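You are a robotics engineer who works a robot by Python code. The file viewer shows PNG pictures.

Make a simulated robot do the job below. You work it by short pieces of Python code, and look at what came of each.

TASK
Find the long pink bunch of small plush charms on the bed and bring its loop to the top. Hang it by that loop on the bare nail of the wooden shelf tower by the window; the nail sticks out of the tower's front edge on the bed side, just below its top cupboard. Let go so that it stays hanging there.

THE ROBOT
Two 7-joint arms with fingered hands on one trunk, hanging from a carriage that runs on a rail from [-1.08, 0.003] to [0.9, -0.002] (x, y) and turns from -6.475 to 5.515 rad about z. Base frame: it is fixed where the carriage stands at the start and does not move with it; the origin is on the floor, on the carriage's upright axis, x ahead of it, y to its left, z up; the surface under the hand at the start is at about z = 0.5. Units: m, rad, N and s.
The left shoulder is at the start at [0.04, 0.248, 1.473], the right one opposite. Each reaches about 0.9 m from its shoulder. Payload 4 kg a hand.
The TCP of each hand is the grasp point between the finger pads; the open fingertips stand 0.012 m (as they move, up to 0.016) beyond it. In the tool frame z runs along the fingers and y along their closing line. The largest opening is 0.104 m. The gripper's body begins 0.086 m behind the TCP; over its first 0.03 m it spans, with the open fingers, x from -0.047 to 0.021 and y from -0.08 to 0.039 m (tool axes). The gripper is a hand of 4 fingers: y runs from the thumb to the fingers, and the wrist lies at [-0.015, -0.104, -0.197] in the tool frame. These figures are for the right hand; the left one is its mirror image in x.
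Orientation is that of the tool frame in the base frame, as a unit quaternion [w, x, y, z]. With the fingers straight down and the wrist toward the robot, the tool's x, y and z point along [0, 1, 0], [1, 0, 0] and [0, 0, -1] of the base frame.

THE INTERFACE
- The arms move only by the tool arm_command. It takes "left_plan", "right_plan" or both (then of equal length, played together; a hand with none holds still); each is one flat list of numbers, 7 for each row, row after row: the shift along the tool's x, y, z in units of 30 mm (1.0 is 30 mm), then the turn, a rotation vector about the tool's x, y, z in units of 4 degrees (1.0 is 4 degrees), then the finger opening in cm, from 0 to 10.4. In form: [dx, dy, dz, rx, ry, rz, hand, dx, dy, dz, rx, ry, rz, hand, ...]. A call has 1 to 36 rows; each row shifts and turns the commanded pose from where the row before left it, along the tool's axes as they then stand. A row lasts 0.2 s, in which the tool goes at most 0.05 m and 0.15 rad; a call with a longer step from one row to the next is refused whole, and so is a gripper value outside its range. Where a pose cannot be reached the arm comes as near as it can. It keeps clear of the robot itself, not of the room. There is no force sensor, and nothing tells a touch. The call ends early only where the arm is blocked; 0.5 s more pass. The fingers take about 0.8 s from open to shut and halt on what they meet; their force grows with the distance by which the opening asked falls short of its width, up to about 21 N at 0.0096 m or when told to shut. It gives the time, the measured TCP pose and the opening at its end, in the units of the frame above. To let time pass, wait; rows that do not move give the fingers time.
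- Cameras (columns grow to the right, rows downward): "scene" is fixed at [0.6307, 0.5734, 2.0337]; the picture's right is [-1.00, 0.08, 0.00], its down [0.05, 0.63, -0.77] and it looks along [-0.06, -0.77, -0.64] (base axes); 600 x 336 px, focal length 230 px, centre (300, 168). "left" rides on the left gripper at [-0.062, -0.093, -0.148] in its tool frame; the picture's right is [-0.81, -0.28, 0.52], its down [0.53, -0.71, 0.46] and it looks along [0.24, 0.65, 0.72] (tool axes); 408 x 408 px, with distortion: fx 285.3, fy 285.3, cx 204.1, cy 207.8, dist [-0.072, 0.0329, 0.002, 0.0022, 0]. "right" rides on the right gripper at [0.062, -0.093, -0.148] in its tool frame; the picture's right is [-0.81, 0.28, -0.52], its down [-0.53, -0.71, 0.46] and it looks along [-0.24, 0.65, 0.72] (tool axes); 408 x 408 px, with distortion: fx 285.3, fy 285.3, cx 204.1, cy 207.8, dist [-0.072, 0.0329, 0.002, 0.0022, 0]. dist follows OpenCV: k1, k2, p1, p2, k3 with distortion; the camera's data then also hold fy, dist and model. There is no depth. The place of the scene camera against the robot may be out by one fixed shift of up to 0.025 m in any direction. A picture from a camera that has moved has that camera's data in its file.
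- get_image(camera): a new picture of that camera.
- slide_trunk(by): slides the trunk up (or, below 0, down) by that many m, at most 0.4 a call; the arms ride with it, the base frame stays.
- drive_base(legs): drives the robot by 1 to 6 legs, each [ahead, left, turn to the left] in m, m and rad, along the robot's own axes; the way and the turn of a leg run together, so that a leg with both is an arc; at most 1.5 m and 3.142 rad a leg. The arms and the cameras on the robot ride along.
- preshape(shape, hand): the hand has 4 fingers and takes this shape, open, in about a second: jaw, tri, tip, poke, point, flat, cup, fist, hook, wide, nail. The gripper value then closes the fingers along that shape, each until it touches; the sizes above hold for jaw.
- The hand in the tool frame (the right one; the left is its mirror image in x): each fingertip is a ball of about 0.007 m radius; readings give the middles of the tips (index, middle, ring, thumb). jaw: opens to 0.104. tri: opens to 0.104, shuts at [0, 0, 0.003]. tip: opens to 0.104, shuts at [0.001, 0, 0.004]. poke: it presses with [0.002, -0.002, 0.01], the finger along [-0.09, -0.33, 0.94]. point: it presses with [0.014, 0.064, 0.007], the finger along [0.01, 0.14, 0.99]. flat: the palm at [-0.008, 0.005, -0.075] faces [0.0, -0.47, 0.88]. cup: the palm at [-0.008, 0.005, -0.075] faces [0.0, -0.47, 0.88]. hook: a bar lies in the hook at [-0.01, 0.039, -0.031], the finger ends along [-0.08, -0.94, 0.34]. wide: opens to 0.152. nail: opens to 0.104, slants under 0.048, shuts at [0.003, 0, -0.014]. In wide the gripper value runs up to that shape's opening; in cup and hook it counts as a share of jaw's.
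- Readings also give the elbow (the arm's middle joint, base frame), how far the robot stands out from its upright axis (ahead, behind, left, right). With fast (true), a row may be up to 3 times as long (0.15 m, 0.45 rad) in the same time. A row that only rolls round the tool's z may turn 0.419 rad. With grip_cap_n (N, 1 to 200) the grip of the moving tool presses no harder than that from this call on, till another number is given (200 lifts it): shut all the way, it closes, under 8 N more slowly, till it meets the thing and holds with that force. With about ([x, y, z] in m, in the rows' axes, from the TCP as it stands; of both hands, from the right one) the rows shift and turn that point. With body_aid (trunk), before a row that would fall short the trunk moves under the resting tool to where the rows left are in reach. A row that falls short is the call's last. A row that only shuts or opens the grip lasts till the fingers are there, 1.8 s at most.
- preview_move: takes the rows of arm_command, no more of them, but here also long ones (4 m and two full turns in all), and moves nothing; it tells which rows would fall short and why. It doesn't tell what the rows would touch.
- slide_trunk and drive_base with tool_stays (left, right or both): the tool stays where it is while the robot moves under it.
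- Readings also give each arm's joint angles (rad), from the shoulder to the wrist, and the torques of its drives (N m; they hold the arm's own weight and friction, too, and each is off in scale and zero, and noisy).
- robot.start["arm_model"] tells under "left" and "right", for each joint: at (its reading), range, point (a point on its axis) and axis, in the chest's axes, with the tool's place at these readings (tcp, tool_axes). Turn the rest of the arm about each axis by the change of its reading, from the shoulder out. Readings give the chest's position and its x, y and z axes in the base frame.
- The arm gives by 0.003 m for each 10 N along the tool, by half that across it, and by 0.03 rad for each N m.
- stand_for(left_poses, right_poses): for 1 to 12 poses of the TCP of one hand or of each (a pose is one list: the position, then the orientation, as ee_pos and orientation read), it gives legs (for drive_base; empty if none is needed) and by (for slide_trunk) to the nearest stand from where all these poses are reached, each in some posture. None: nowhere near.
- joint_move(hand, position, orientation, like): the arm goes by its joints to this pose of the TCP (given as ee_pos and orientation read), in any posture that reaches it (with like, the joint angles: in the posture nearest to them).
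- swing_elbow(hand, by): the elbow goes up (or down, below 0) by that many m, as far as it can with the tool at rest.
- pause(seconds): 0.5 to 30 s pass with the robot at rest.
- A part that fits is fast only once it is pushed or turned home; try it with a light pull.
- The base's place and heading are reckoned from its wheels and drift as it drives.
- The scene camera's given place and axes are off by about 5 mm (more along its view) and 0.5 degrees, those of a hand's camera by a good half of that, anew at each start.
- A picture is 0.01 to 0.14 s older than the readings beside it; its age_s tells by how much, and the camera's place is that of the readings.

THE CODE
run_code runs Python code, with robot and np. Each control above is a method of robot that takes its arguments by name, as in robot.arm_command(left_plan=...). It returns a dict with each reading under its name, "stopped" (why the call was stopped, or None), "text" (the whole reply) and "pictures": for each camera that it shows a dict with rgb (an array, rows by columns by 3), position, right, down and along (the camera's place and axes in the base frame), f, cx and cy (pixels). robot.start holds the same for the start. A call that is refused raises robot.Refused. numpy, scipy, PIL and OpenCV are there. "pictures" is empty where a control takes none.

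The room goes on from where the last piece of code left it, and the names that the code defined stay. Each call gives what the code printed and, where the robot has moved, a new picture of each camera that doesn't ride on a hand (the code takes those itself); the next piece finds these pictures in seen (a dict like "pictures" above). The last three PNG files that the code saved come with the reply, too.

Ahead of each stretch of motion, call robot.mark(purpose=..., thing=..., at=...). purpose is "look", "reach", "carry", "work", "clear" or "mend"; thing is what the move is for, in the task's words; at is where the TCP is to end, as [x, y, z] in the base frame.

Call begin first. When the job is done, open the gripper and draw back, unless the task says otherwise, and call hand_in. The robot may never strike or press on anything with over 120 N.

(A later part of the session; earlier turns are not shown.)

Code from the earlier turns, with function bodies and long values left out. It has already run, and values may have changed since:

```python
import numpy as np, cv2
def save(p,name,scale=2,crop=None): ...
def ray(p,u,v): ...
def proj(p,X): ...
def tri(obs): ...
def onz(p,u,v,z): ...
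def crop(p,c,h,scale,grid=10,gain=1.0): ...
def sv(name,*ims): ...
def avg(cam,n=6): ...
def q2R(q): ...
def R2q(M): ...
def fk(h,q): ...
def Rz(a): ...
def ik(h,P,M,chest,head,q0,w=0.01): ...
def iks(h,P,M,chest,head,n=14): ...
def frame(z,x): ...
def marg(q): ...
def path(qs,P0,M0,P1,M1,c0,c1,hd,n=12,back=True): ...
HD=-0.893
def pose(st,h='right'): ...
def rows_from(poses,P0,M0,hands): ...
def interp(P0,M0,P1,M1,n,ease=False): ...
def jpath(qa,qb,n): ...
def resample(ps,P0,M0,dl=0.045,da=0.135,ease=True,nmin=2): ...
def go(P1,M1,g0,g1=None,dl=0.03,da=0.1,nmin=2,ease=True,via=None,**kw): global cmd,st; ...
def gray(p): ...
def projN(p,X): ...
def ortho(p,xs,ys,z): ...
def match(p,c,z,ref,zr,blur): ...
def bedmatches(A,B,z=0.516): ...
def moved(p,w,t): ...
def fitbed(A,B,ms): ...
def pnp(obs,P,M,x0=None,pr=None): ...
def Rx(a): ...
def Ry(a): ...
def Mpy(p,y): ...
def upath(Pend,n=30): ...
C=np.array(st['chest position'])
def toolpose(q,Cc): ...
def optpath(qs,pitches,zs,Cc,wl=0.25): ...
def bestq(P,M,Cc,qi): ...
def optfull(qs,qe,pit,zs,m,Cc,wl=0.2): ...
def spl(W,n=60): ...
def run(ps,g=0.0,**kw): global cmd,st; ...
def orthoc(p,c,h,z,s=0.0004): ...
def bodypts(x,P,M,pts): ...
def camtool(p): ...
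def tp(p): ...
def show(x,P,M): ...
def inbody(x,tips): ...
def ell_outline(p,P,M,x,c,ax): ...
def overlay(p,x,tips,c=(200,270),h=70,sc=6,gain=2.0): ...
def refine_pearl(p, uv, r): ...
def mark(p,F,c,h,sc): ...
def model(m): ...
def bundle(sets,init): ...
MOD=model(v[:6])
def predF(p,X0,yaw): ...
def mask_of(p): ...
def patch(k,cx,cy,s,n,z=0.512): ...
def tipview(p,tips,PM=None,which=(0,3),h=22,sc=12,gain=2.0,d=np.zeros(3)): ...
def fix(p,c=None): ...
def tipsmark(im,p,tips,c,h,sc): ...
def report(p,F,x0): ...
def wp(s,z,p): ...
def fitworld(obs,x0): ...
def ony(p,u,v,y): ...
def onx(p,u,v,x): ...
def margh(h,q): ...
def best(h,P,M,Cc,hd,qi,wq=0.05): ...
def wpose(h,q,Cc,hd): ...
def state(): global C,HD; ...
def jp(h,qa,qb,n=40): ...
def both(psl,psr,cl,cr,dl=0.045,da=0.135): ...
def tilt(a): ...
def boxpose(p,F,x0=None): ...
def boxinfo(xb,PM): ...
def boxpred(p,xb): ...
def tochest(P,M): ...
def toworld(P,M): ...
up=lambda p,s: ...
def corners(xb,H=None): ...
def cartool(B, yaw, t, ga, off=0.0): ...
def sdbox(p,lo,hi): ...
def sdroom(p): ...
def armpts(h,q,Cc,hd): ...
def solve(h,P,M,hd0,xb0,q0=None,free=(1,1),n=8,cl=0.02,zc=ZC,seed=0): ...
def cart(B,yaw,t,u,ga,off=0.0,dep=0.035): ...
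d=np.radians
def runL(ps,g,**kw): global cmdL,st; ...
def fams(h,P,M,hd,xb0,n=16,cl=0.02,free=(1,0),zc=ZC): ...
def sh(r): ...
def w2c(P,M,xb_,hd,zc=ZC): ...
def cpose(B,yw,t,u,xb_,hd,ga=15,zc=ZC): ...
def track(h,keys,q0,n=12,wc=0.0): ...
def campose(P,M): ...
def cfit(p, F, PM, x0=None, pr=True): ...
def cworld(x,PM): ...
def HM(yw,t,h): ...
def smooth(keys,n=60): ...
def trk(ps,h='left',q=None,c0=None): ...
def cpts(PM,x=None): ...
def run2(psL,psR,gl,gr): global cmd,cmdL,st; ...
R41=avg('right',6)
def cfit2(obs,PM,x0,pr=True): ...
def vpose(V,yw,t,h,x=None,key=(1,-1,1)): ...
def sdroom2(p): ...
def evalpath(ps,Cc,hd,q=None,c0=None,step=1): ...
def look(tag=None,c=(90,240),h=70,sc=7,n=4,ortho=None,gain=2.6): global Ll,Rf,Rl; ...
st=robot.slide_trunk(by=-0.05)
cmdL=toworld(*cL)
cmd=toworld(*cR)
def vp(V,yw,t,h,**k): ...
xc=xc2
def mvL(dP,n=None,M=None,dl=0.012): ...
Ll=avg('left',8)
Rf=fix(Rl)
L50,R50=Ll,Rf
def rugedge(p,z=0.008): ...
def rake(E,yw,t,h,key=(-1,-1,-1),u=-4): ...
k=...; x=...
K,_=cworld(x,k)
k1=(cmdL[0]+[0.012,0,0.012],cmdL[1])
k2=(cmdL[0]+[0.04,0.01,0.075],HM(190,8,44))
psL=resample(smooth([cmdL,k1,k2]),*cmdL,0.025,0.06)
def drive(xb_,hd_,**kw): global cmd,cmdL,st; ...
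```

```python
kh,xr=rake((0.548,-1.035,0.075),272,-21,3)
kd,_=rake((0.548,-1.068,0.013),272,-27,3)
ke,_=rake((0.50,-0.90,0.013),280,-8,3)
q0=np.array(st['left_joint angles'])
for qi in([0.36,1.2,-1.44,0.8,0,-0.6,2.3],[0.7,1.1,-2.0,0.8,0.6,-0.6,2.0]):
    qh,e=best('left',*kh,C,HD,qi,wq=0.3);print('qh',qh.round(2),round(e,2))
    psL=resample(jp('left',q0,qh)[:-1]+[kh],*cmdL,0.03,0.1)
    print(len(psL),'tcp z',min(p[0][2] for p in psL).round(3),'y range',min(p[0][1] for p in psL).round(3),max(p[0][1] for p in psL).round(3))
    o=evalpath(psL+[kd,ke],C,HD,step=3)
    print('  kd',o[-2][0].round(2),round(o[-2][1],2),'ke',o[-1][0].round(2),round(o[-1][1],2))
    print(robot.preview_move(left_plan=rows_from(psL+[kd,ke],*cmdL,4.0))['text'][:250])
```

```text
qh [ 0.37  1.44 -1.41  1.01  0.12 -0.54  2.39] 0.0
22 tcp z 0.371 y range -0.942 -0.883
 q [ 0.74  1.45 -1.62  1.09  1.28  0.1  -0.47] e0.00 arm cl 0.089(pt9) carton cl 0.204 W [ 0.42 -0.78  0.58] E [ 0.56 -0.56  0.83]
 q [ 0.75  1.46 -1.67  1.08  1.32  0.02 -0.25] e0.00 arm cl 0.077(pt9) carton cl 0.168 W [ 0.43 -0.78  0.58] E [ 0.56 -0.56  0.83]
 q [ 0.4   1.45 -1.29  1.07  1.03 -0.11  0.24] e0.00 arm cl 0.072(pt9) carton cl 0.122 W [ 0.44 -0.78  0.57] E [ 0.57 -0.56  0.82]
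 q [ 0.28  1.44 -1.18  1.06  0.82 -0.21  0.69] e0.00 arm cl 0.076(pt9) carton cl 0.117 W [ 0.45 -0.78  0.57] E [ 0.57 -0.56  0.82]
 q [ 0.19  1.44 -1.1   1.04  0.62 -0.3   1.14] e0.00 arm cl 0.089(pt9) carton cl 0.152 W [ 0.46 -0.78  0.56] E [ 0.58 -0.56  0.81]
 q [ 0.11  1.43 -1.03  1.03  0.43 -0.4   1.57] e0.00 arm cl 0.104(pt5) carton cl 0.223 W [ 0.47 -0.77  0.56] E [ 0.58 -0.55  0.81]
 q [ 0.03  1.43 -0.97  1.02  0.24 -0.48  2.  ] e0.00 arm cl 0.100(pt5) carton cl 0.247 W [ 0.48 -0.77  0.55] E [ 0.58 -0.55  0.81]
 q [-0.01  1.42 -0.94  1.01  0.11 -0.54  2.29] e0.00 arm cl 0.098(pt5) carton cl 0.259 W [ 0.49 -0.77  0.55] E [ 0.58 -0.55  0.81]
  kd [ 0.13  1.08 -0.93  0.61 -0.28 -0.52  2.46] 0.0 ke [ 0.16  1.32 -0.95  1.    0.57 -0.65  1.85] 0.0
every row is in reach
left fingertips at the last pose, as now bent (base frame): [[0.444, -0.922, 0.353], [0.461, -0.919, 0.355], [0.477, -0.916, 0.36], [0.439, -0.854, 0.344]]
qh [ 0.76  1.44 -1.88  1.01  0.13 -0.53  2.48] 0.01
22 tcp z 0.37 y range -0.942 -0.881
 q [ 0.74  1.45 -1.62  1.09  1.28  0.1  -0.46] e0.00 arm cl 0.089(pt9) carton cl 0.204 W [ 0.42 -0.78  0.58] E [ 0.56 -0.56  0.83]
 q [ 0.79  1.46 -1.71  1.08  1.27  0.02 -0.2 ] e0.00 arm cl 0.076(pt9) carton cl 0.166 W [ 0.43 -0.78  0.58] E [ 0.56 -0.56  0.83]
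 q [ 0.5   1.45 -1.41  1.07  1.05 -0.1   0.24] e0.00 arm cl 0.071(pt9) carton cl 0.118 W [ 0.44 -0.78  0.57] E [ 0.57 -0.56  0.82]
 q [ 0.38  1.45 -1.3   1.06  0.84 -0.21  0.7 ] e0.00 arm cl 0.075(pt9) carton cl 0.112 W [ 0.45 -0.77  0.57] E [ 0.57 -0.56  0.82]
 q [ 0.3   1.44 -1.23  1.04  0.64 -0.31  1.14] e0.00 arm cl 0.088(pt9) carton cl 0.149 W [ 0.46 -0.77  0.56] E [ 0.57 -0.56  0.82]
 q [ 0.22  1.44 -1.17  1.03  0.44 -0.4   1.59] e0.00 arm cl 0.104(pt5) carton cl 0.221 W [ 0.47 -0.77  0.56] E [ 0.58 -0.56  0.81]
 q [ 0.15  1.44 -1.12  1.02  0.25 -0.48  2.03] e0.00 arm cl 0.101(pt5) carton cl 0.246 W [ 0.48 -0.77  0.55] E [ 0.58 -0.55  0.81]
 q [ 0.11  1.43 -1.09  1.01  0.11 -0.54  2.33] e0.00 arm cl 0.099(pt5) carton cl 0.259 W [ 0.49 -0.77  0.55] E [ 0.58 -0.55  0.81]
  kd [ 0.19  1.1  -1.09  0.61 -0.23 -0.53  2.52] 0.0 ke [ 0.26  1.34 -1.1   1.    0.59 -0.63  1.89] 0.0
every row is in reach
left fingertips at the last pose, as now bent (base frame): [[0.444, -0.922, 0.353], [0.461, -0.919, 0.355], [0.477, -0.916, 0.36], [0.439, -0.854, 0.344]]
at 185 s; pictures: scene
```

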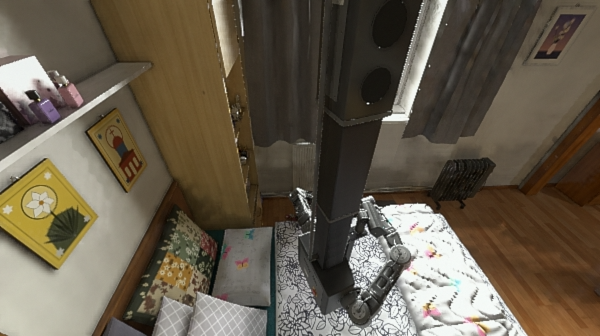

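```python
pp=jp('left',q0,qh)[:-1]+[kh];n_=len(pp)
pp=[(p+[0,0,0.025*np.sin(np.pi*(i+1)/n_)],m) for i,(p,m) in enumerate(pp)]
psL=resample(pp,*cmdL,0.03,0.1)
print([round(float(min(cpts(k,np.r_[xc[:2],g_,0,0,0])[:,2].min() for g_ in np.radians([8,20,30,38]))),3) for k in psL])
pv=robot.preview_move(left_plan=rows_from(psL,*cmdL,4.0))['text'][:60];print(pv)
if pv.startswith('every'):
    runL(psL,4.0);st=robot.pause(seconds=2.0);state();xc=xr.copy();look(c=(75,235),h=70,sc=7)
```

```text
[0.078, 0.074, 0.07, 0.067, 0.062, 0.058, 0.056, 0.054, 0.053, 0.052, 0.051, 0.05, 0.051, 0.051, 0.05, 0.049, 0.051, 0.054, 0.058, 0.063, 0.068, 0.071]
every row is in reach
left fingertips at the last pose, as n
L stopped None rows 22 pos [ 0.4909 -0.9391  0.4014] err [0.0004 0.0025 0.0004] [ 0.56 -0.13 -0.07] w 0.0504 q [0.417, 1.461, -1.48, 1.031, 0.127, -0.531, 2.405]
{(-1, -1, -1): [0.549, -1.03, 0.075], (-1, -1, 1): [0.416, -1.031, 0.083], (1, -1, -1): [0.551, -1.084, 0.095], (1, -1, 1): [0.418, -1.085, 0.103]}
at 192 s; pictures: scene, a.png
```

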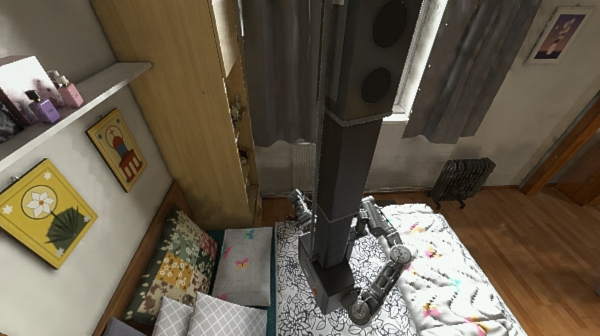

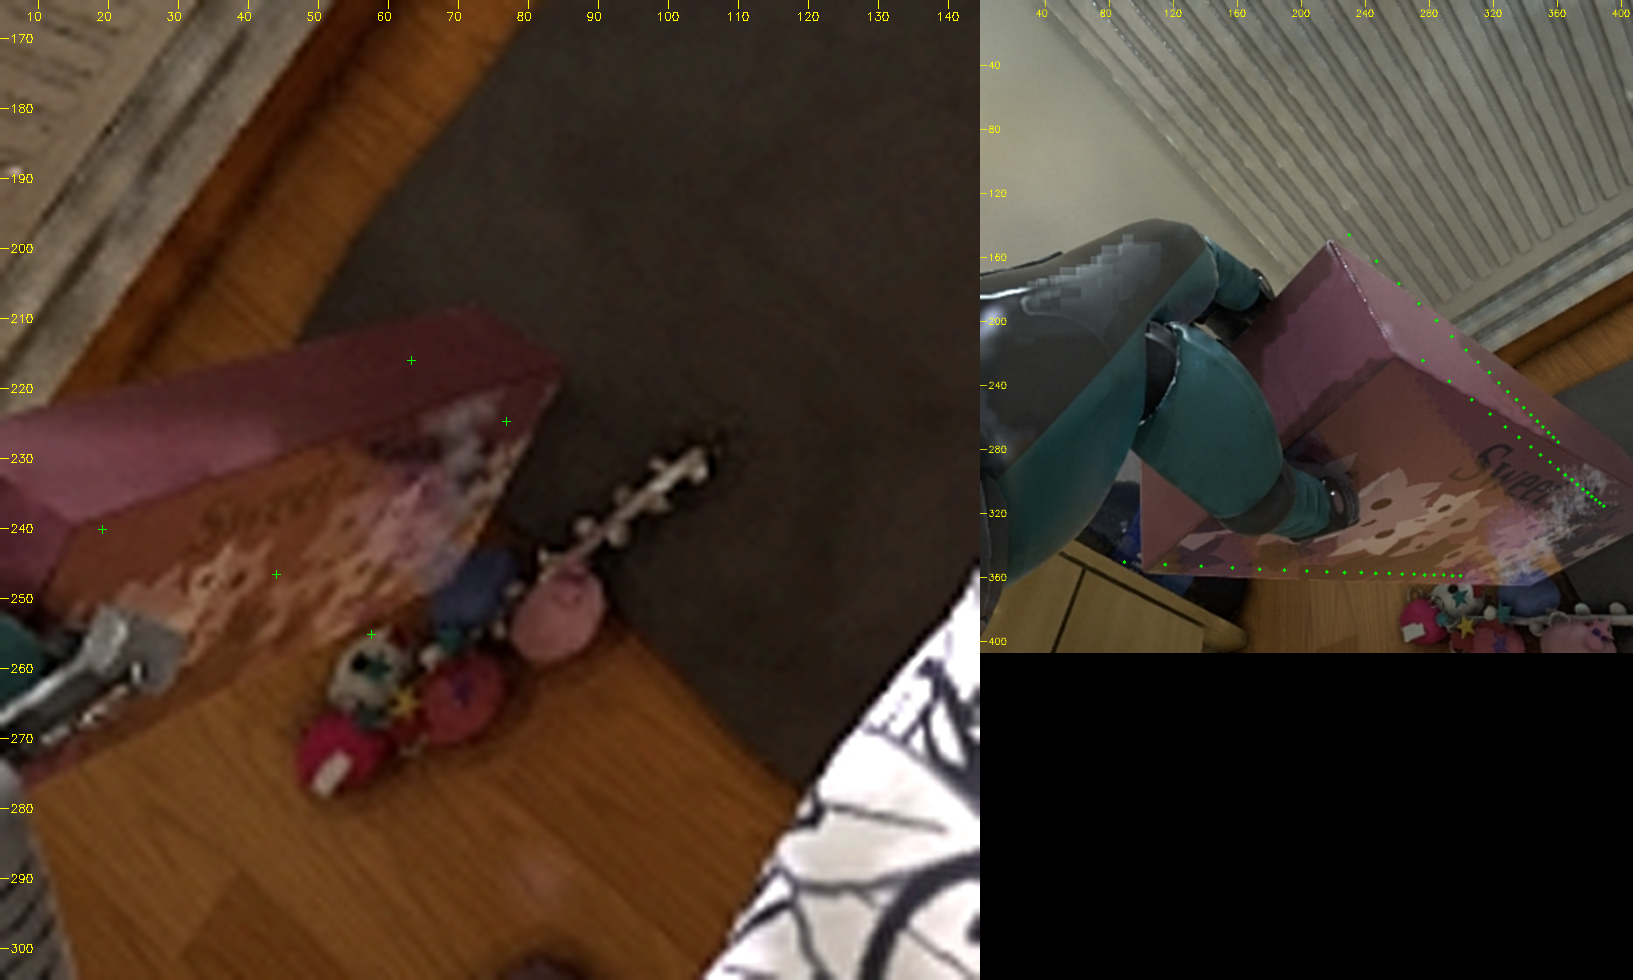

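```python
xc=cfit2([(Ll,{(1,1,1):(219,149.5),(-1,1,1):(258,221),(-1,1,-1):(101,357),(-1,-1,-1):(344,365.5)},0.6),(Rf,{(-1,-1,1):(85,217.3),(1,-1,1):(71.5,208)},1)],pose(st,'left'),xc)
K,Mc=cworld(xc,pose(st,'left'));print({k:v.round(3).tolist() for k,v in K.items() if k[1]==-1})
for nm,a,b in[('mag',(276,389),(53,272)),('white',(298,375),(57.5,260.8))]: print(nm,*tri([(Ll,*a),(Rf,*b)]))
bias=pose(st,'left')[0]-cmdL[0];print(bias)
hh=np.degrees(xc[2])-3
kd=vp((0.547,-1.072,0.013),271,-27,hh,key=(-1,-1,-1))
km=vp((0.547,-1.07,0.05),271,-25.5,hh,key=(-1,-1,-1))
ke=vp((0.505,-0.90,0.013),278,-8,hh,key=(-1,-1,-1))
_=evalpath([km,kd,ke],C,HD)
print({k:v.round(3).tolist() for k,v in cworld(xc,kd)[0].items() if k[1]==-1})
```

```text
depth 0.0329 off -0.0122 ga 14.1 rx 3.1 rz -2.3 y -0.0004 res [-0.8 -0.3  0.2 -0.1  0.5  0.3 -0.2 -1.3  0.9  0.7  0.8  1.6]
{(-1, -1, -1): [0.506, -1.012, 0.063], (-1, -1, 1): [0.375, -1.012, 0.088], (1, -1, -1): [0.51, -1.067, 0.08], (1, -1, 1): [0.379, -1.068, 0.105]}
mag [ 0.6158 -1.0143  0.0608] [0.0029, 0.0029]
white [ 0.5711 -1.0189  0.0688] [0.0039, 0.0039]
[0.0006 0.0023 0.0005]
 q [ 0.49  1.19 -1.49  0.63  0.19 -0.54  2.2 ] e0.00 arm cl 0.079(pt4) carton cl 0.296 W [ 0.46 -0.8   0.51] E [ 0.52 -0.54  0.75]
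 q [ 0.46  0.93 -1.5   0.22  0.13 -0.41  2.28] e0.12 arm cl 0.025(pt4) carton cl 0.289 W [ 0.46 -0.78  0.46] E [ 0.48 -0.51  0.68]
 q [ 0.58  1.25 -1.44  0.8   0.77 -0.65  1.65] e0.00 arm cl 0.095(pt5) carton cl 0.233 W [ 0.4  -0.79  0.53] E [ 0.52 -0.55  0.77]
{(-1, -1, -1): [0.546, -1.074, 0.013], (-1, -1, 1): [0.413, -1.078, 0.021], (1, -1, -1): [0.549, -1.128, 0.036], (1, -1, 1): [0.417, -1.132, 0.044]}
at 192 s; pictures: none, as the robot has not moved
```

```python
km=vp((0.542,-1.055,0.052),271,-24.5,hh,key=(-1,-1,-1))
kd=vp((0.546,-1.069,0.012),271,-27.5,hh,key=(-1,-1,-1))
psL=resample(smooth([cmdL,km,kd]),*cmdL,0.014,0.04)
_=evalpath(psL,C,HD,step=2)
pv=robot.preview_move(left_plan=rows_from(psL,*cmdL,4.0))['text'][:200];print(pv)
if pv.startswith('every'):
    runL(psL,4.0);state();look(c=(65,245),h=55,sc=9,ortho=(0.5,-0.98))
```

```text
q [ 0.43  1.43 -1.48  0.99  0.14 -0.54  2.38] e0.00 arm cl 0.100(pt5) carton cl 0.272 W [ 0.49 -0.78  0.55] E [ 0.57 -0.56  0.81]
 q [ 0.47  1.34 -1.48  0.86  0.19 -0.56  2.25] e0.00 arm cl 0.095(pt5) carton cl 0.283 W [ 0.47 -0.79  0.53] E [ 0.55 -0.55  0.79]
 q [ 0.49  1.23 -1.48  0.72  0.2  -0.59  2.19] e0.00 arm cl 0.081(pt4) carton cl 0.287 W [ 0.45 -0.79  0.51] E [ 0.53 -0.55  0.76]
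 q [ 0.46  1.09 -1.49  0.51  0.13 -0.54  2.28] e0.00 arm cl 0.047(pt4) carton cl 0.286 W [ 0.45 -0.78  0.48] E [ 0.51 -0.53  0.72]
 q [ 0.45  0.98 -1.49  0.34  0.09 -0.48  2.32] e0.01 arm cl 0.026(pt4) carton cl 0.284 W [ 0.46 -0.78  0.46] E [ 0.49 -0.52  0.69]
every row is in reach
left fingertips at the last pose, as now bent (base frame): [[0.481, -0.99, 0.346], [0.497, -0.989, 0.35], [0.512, -0.986, 0.356], [0.485, -0.929, 0.316]]
L stopped None rows 9 pos [ 0.4859 -0.9564  0.3351] err [0.0024 0.0042 0.0008] [ 0.82  0.35 -0.18] w 0.0504 q [0.428, 1.038, -1.459, 0.443, 0.082, -0.513, 2.318]
{(-1, -1, -1): [0.545, -1.063, 0.01], (-1, -1, 1): [0.413, -1.066, 0.02], (1, -1, -1): [0.549, -1.116, 0.034], (1, -1, 1): [0.416, -1.12, 0.043]}
at 194 s; pictures: scene, a.png, b.png
```

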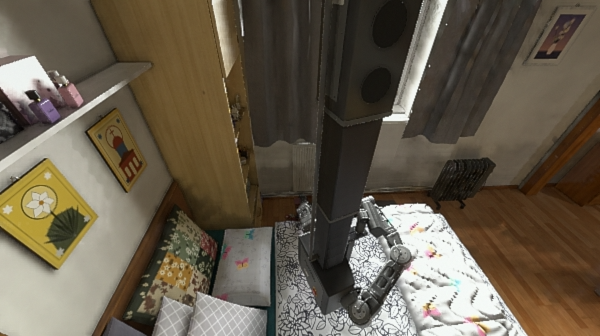

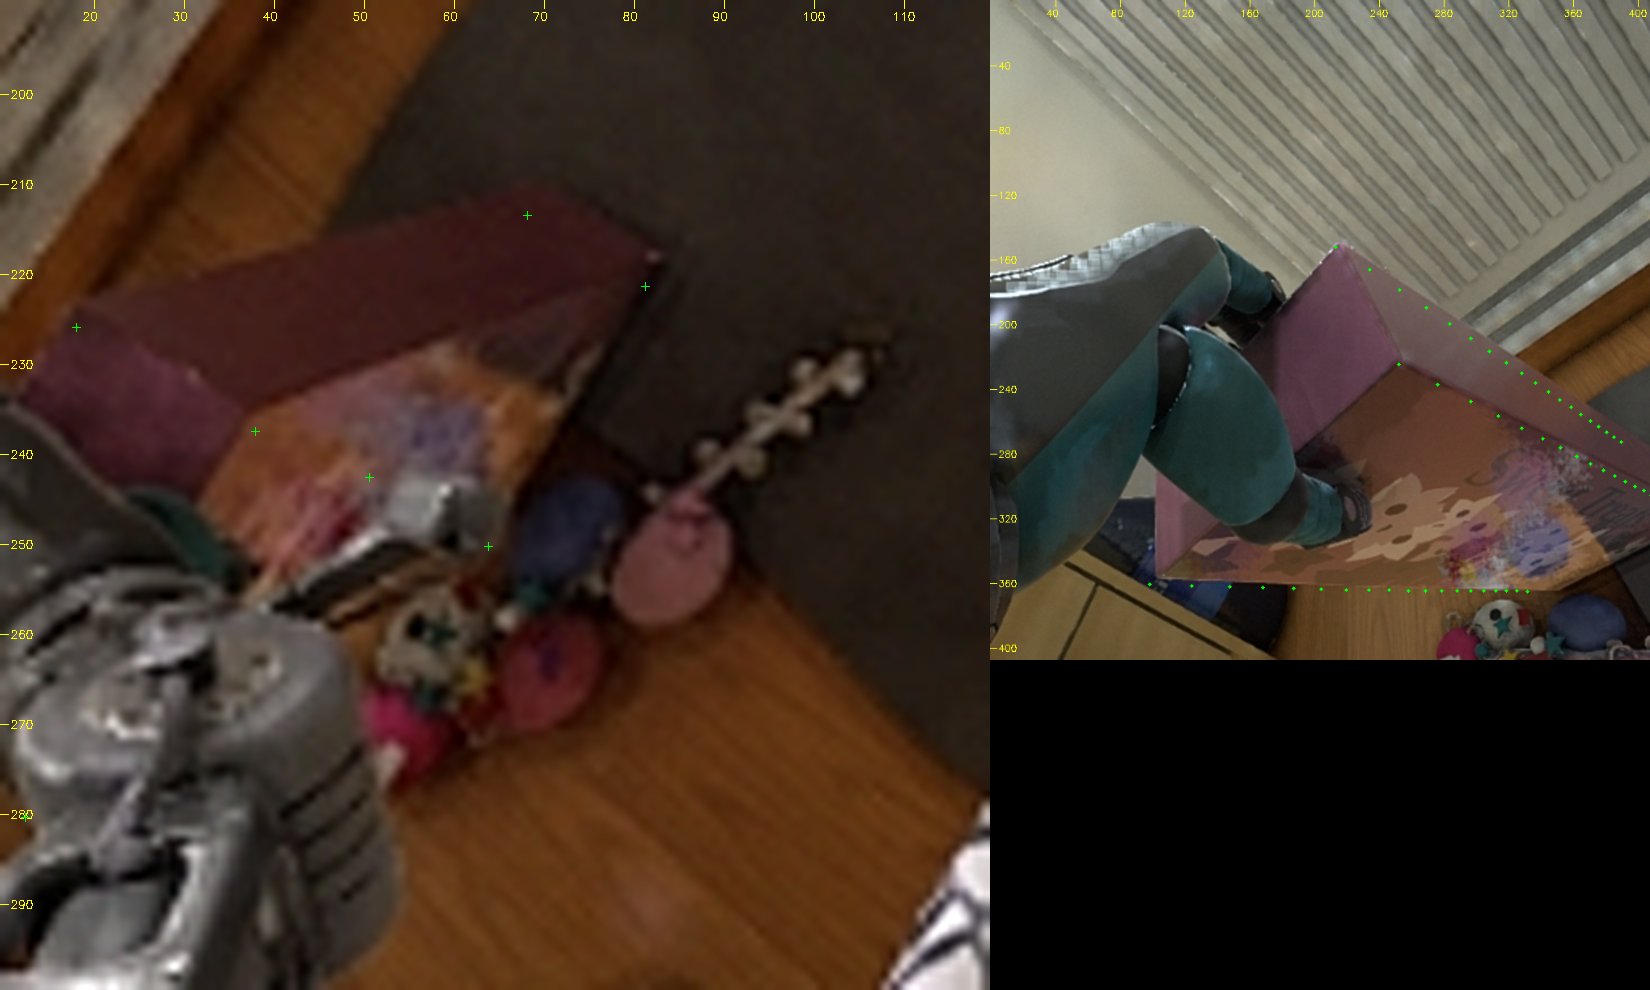

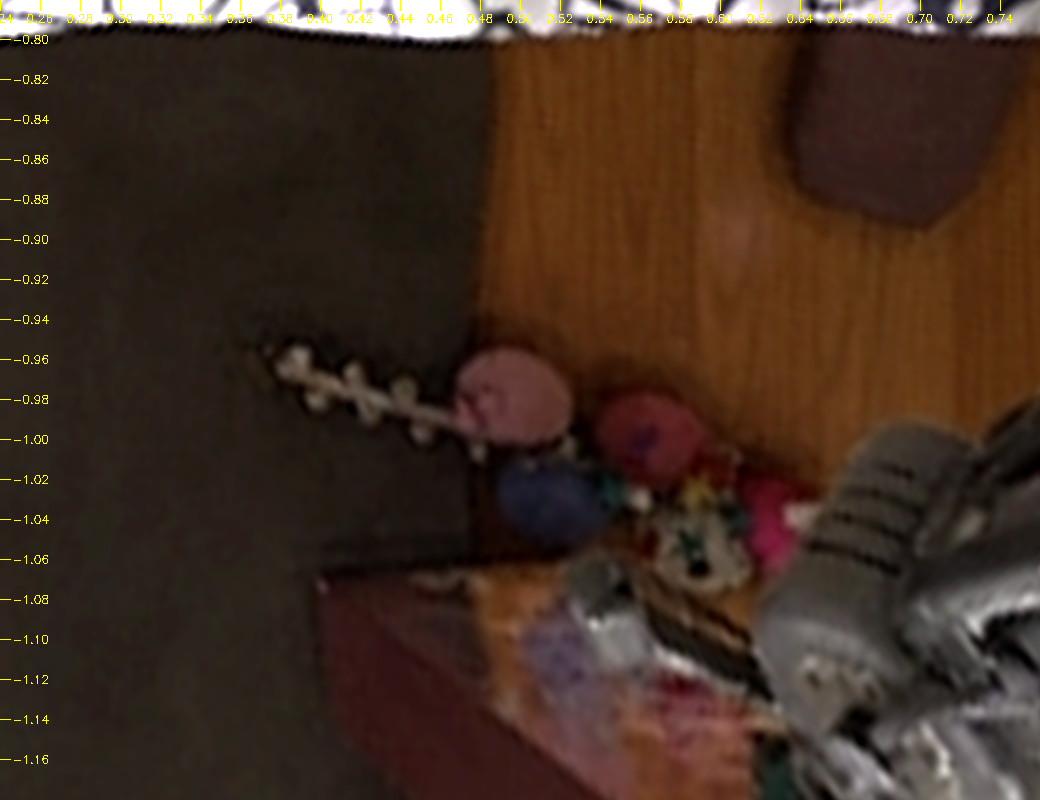

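```python
bias=pose(st,'left')[0]-cmdL[0]
k1=vp((0.538,-1.025,0.014),272,-23,hh,key=(-1,-1,-1))
k2=vp((0.525,-0.98,0.015),274,-17,hh,key=(-1,-1,-1))
psL=resample(smooth([cmdL,k1,k2]),*cmdL,0.012,0.04)
_=evalpath(psL,C,HD,step=3)
robot.mark(purpose="mend",thing="rake the fallen bunch of plush charms toward the bed",at=[float(v) for v in k2[0]])
runL(psL,4.0);state();look(c=(85,245),h=55,sc=9,ortho=(0.5,-0.98))
```

```text
q [ 0.44  1.03 -1.46  0.43  0.1  -0.52  2.29] e0.00 arm cl 0.032(pt4) carton cl 0.280 W [ 0.46 -0.78  0.46] E [ 0.5  -0.52  0.71]
 q [ 0.47  1.17 -1.44  0.69  0.29 -0.59  2.1 ] e0.00 arm cl 0.061(pt4) carton cl 0.265 W [ 0.44 -0.78  0.49] E [ 0.52 -0.54  0.74]
 q [ 0.51  1.2  -1.43  0.73  0.45 -0.59  1.92] e0.00 arm cl 0.077(pt4) carton cl 0.259 W [ 0.43 -0.78  0.51] E [ 0.52 -0.55  0.75]
L stopped None rows 7 pos [ 0.4596 -0.9349  0.3526] err [0.0004 0.0027 0.0007] [ 0.12 -0.2  -0.38] w 0.05 q [0.492, 1.222, -1.424, 0.763, 0.435, -0.606, 1.941]
{(-1, -1, -1): [0.524, -0.981, 0.015], (-1, -1, 1): [0.391, -0.993, 0.022], (1, -1, -1): [0.53, -1.038, 0.029], (1, -1, 1): [0.397, -1.049, 0.036]}
at 197 s; pictures: scene, a.png, b.png
```

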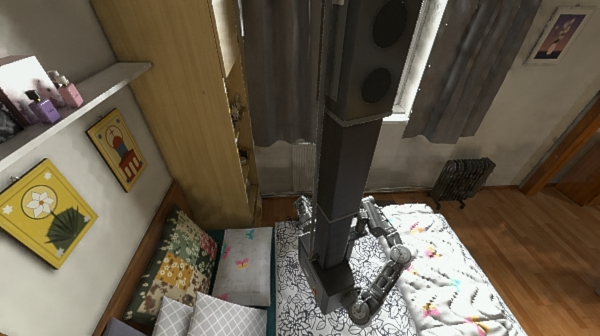

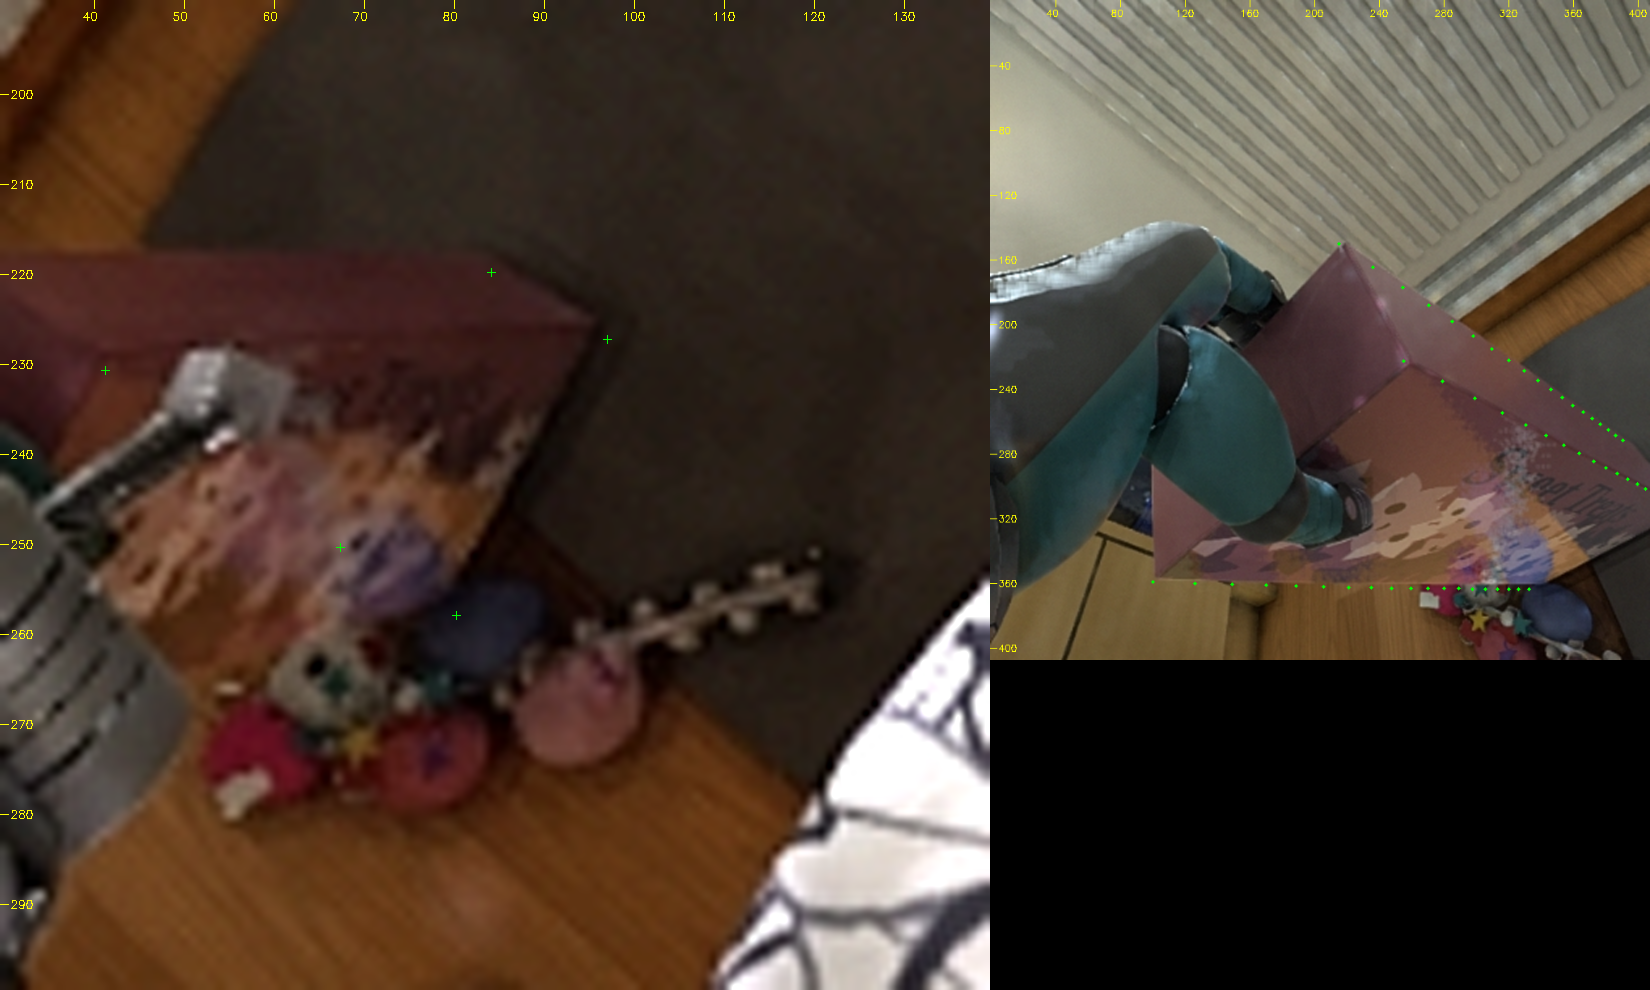

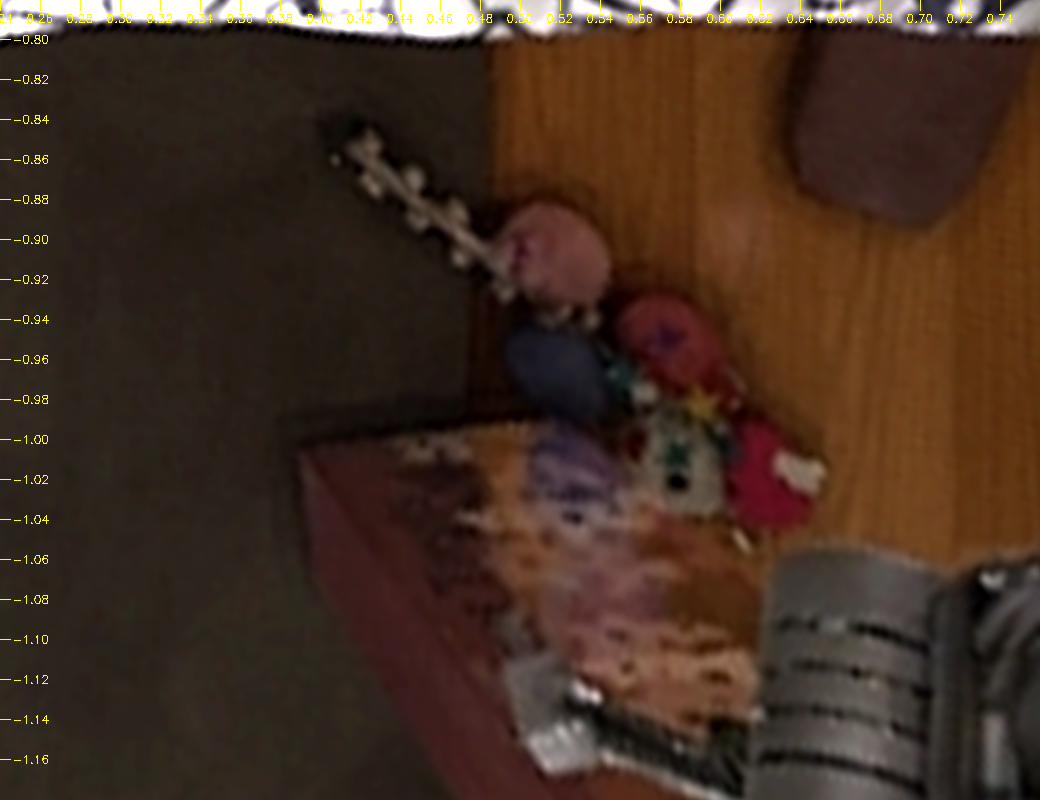

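```python
k1=vp((0.522,-0.945,0.015),274,-13,hh,key=(-1,-1,-1))
k2=vp((0.518,-0.91,0.015),274,-10,hh,key=(-1,-1,-1))
psL=resample(smooth([cmdL,k1,k2]),*cmdL,0.012,0.04)
_=evalpath(psL,C,HD,step=3)
robot.mark(purpose="mend",thing="rake the fallen bunch of plush charms toward the bed",at=[float(v) for v in k2[0]])
runL(psL,4.0);state();look(c=(95,260),h=55,sc=9,ortho=(0.5,-0.94))
```

```text
q [ 0.5   1.21 -1.42  0.74  0.47 -0.6   1.91] e0.00 arm cl 0.079(pt4) carton cl 0.258 W [ 0.43 -0.78  0.51] E [ 0.52 -0.55  0.76]
 q [ 0.51  1.28 -1.42  0.85  0.59 -0.61  1.8 ] e0.00 arm cl 0.087(pt5) carton cl 0.243 W [ 0.42 -0.78  0.53] E [ 0.53 -0.55  0.77]
L stopped None rows 6 pos [ 0.4566 -0.9058  0.3564] err [0.0015 0.0032 0.0008] [-0.41 -0.11 -0.15] w 0.05 q [0.492, 1.325, -1.412, 0.941, 0.586, -0.635, 1.819]
{(-1, -1, -1): [0.518, -0.914, 0.015], (-1, -1, 1): [0.385, -0.927, 0.023], (1, -1, -1): [0.524, -0.971, 0.022], (1, -1, 1): [0.391, -0.984, 0.03]}
at 199 s; pictures: scene, a.png, b.png
```

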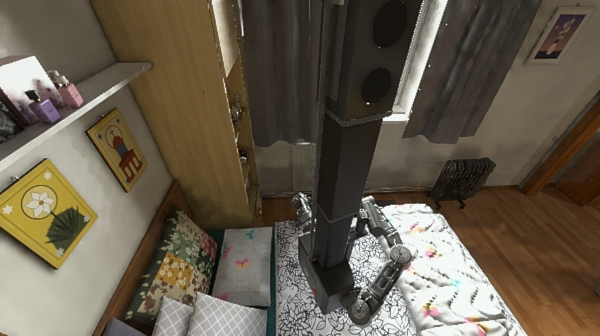

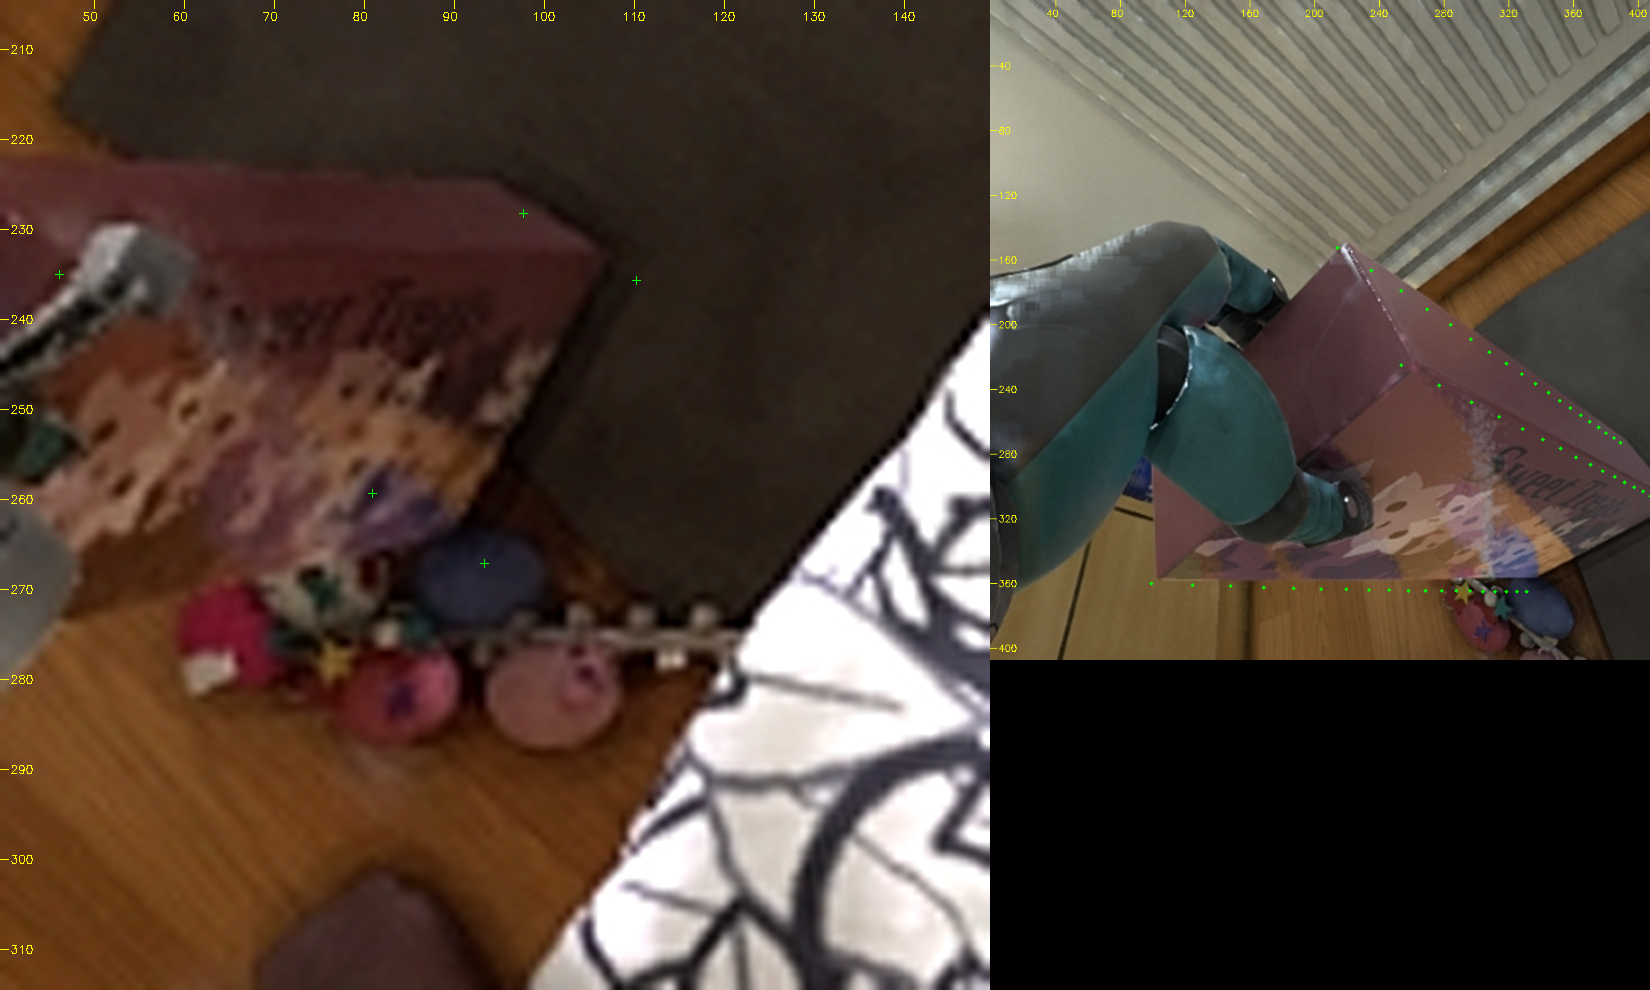

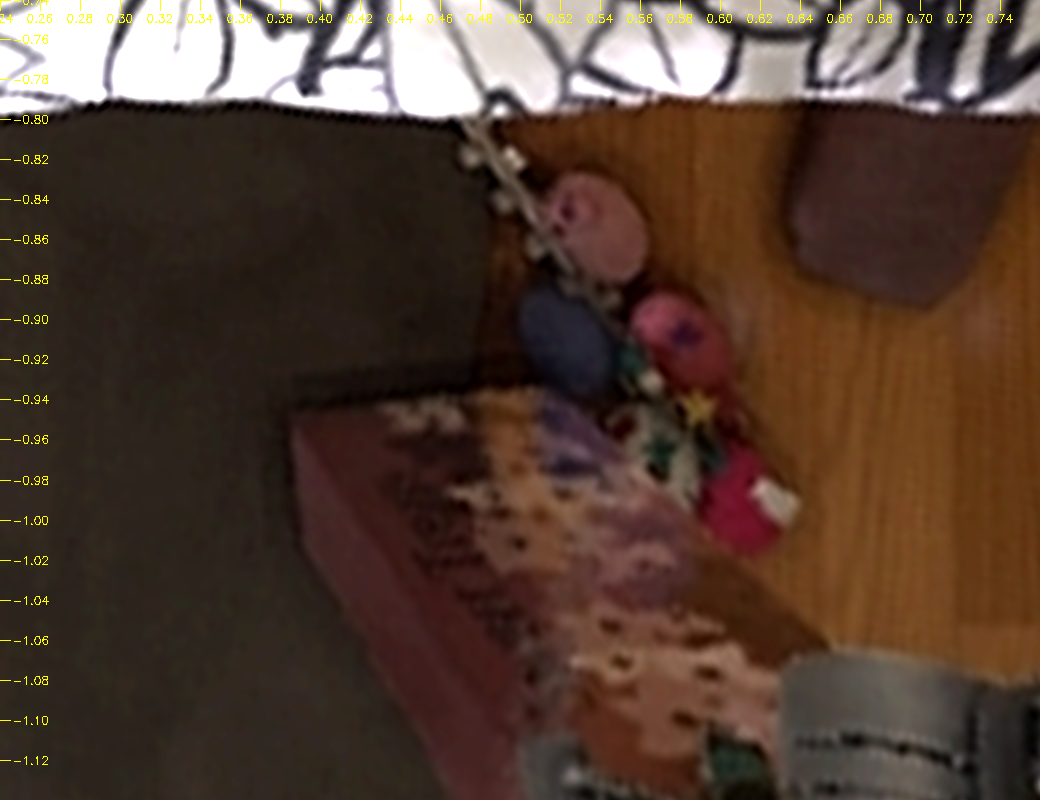

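```python
xc=cfit2([(Ll,{(1,1,1):(220.5,150),(-1,1,1):(262,227),(-1,1,-1):(103,357.5),(-1,-1,-1):(337,357)},0.6),(Rf,{(-1,-1,1):(107,232.3),(1,-1,1):(94,224)},1)],pose(st,'left'),xc)
K,Mc=cworld(xc,pose(st,'left'));print({k:v.round(3).tolist() for k,v in K.items() if k[1]==-1})
x31=np.r_[xc[:2],d(31.4),0,0,0]
kh=vpose((0.50,-0.915,0.085),179,8,45,x=x31)
q0=np.array(st['left_joint angles'])
kup=(cmdL[0]+[-0.005,-0.008,0.05],cmdL[1])
qu,_=best('left',*kup,C,HD,q0,wq=0.5)
qh,e=best('left',*kh,C,HD,[0.6,1.4,-1.7,1.0,1.2,0.3,-0.5],wq=0.4);print(qu.round(2),qh.round(2),e)
pp=interp(*cmdL,*kup,6)+jp('left',qu,qh)[:-1]+[kh]
psL=resample(pp,*cmdL,0.03,0.1)
print([round(float(min(cpts(k,np.r_[xc[:2],g_,0,0,0])[:,2].min() for g_ in np.radians([12,20,30]))),3) for k in psL])
o=evalpath(psL,C,HD,step=3);print(o[-1][0].round(2))
pv=robot.preview_move(left_plan=rows_from(psL,*cmdL,4.0))['text'][:200];print(pv)
```

```text
depth 0.0324 off -0.0091 ga 13.9 rx 0.7 rz -1.3 y -0.0006 res [-0.8 -0.1  0.4 -0.3  0.2  0.4  0.2 -1.9  0.7  1.3  1.1  1.9]
{(-1, -1, -1): [0.517, -0.929, 0.016], (-1, -1, 1): [0.385, -0.94, 0.023], (1, -1, -1): [0.523, -0.986, 0.026], (1, -1, 1): [0.39, -0.997, 0.032]}
[ 0.54  1.43 -1.38  1.05  0.66 -0.69  1.7 ] [ 0.57  1.65 -1.77  1.18  1.39  0.43 -0.49] 0.006203643434966389
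[0.021, 0.041, 0.059, 0.054, 0.049, 0.045, 0.043, 0.04, 0.038, 0.037, 0.036, 0.037, 0.038, 0.04, 0.043, 0.047, 0.051, 0.055, 0.062, 0.068, 0.075, 0.082, 0.086]
 q [ 0.51  1.33 -1.4   0.94  0.62 -0.64  1.77] e0.00 arm cl 0.094(pt5) carton cl 0.236 W [ 0.42 -0.78  0.54] E [ 0.54 -0.56  0.79]
 q [ 0.54  1.44 -1.4   1.05  0.71 -0.62  1.57] e0.00 arm cl 0.125(pt5) carton cl 0.242 W [ 0.43 -0.78  0.58] E [ 0.56 -0.56  0.82]
 q [ 0.53  1.47 -1.43  1.07  0.81 -0.46  1.26] e0.00 arm cl 0.112(pt9) carton cl 0.216 W [ 0.44 -0.78  0.58] E [ 0.57 -0.56  0.83]
 q [ 0.51  1.51 -1.48  1.09  0.92 -0.3   0.93] e0.00 arm cl 0.091(pt9) carton cl 0.188 W [ 0.47 -0.78  0.58] E [ 0.57 -0.56  0.84]
 q [ 0.5   1.54 -1.52  1.11  1.03 -0.12  0.59] e0.00 arm cl 0.077(pt9) carton cl 0.178 W [ 0.49 -0.78  0.58] E [ 0.58 -0.56  0.84]
 q [ 0.48  1.57 -1.56  1.13  1.15  0.06  0.24] e0.01 arm cl 0.070(pt9) carton cl 0.172 W [ 0.51 -0.77  0.58] E [ 0.59 -0.56  0.85]
 q [ 0.46  1.61 -1.61  1.16  1.28  0.25 -0.13] e0.00 arm cl 0.071(pt9) carton cl 0.177 W [ 0.54 -0.77  0.59] E [ 0.6  -0.56  0.86]
 q [ 0.45  1.64 -1.66  1.18  1.39  0.42 -0.45] e0.00 arm cl 0.080(pt9) carton cl 0.188 W [ 0.56 -0.76  0.59] E [ 0.6  -0.55  0.87]
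[ 0.45  1.64 -1.66  1.18  1.4   0.44 -0.49]
every row is in reach
left fingertips at the last pose, as now bent (base frame): [[0.451, -0.887, 0.416], [0.448, -0.898, 0.428], [0.446, -0.907, 0.443], [0.518, -0.891, 0.43]]
at 199 s; pictures: scene
```

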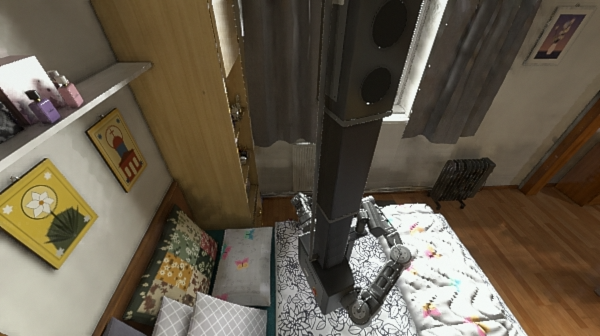

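```python
pp=jp('left',qu,qh)[:-1]+[kh];n_=len(pp)
pp=interp(*cmdL,*kup,6)+[(p+[0,0,0.018*np.sin(np.pi*(i+1)/n_)],m) for i,(p,m) in enumerate(pp)]
psL=resample(pp,*cmdL,0.03,0.1)
pv=robot.preview_move(left_plan=rows_from(psL,*cmdL,4.0))['text'][:60];print(pv)
if pv.startswith('every'):
    robot.mark(purpose="mend",thing="set the carton behind the tail of the fallen bunch of plush charms",at=[0.63,-0.91,0.36])
    runL(psL,4.0);state();drive(0.60,st['robot x, y, heading'][2]);xc=x31.copy();look(c=(110,235),h=60,sc=8,ortho=(0.55,-0.94))
```

```text
every row is in reach
left fingertips at the last pose, as n
L stopped None rows 23 pos [ 0.4841 -0.8889  0.4274] err [0.0023 0.0024 0.0006] [ 0.5   0.4  -0.13] w 0.05 q [0.419, 1.649, -1.644, 1.18, 1.386, 0.452, -0.463]
drive None [0.601, -0.0032, -2.801] [ 0.6009 -0.0011  0.8795] [ 0.0018  0.0016 -0.001 ] 206.5
{(-1, -1, -1): [0.705, -1.042, 0.122], (-1, -1, 1): [0.712, -0.913, 0.092], (1, -1, -1): [0.647, -1.041, 0.114], (1, -1, 1): [0.654, -0.912, 0.084]}
at 206 s; pictures: scene, a.png, b.png
```

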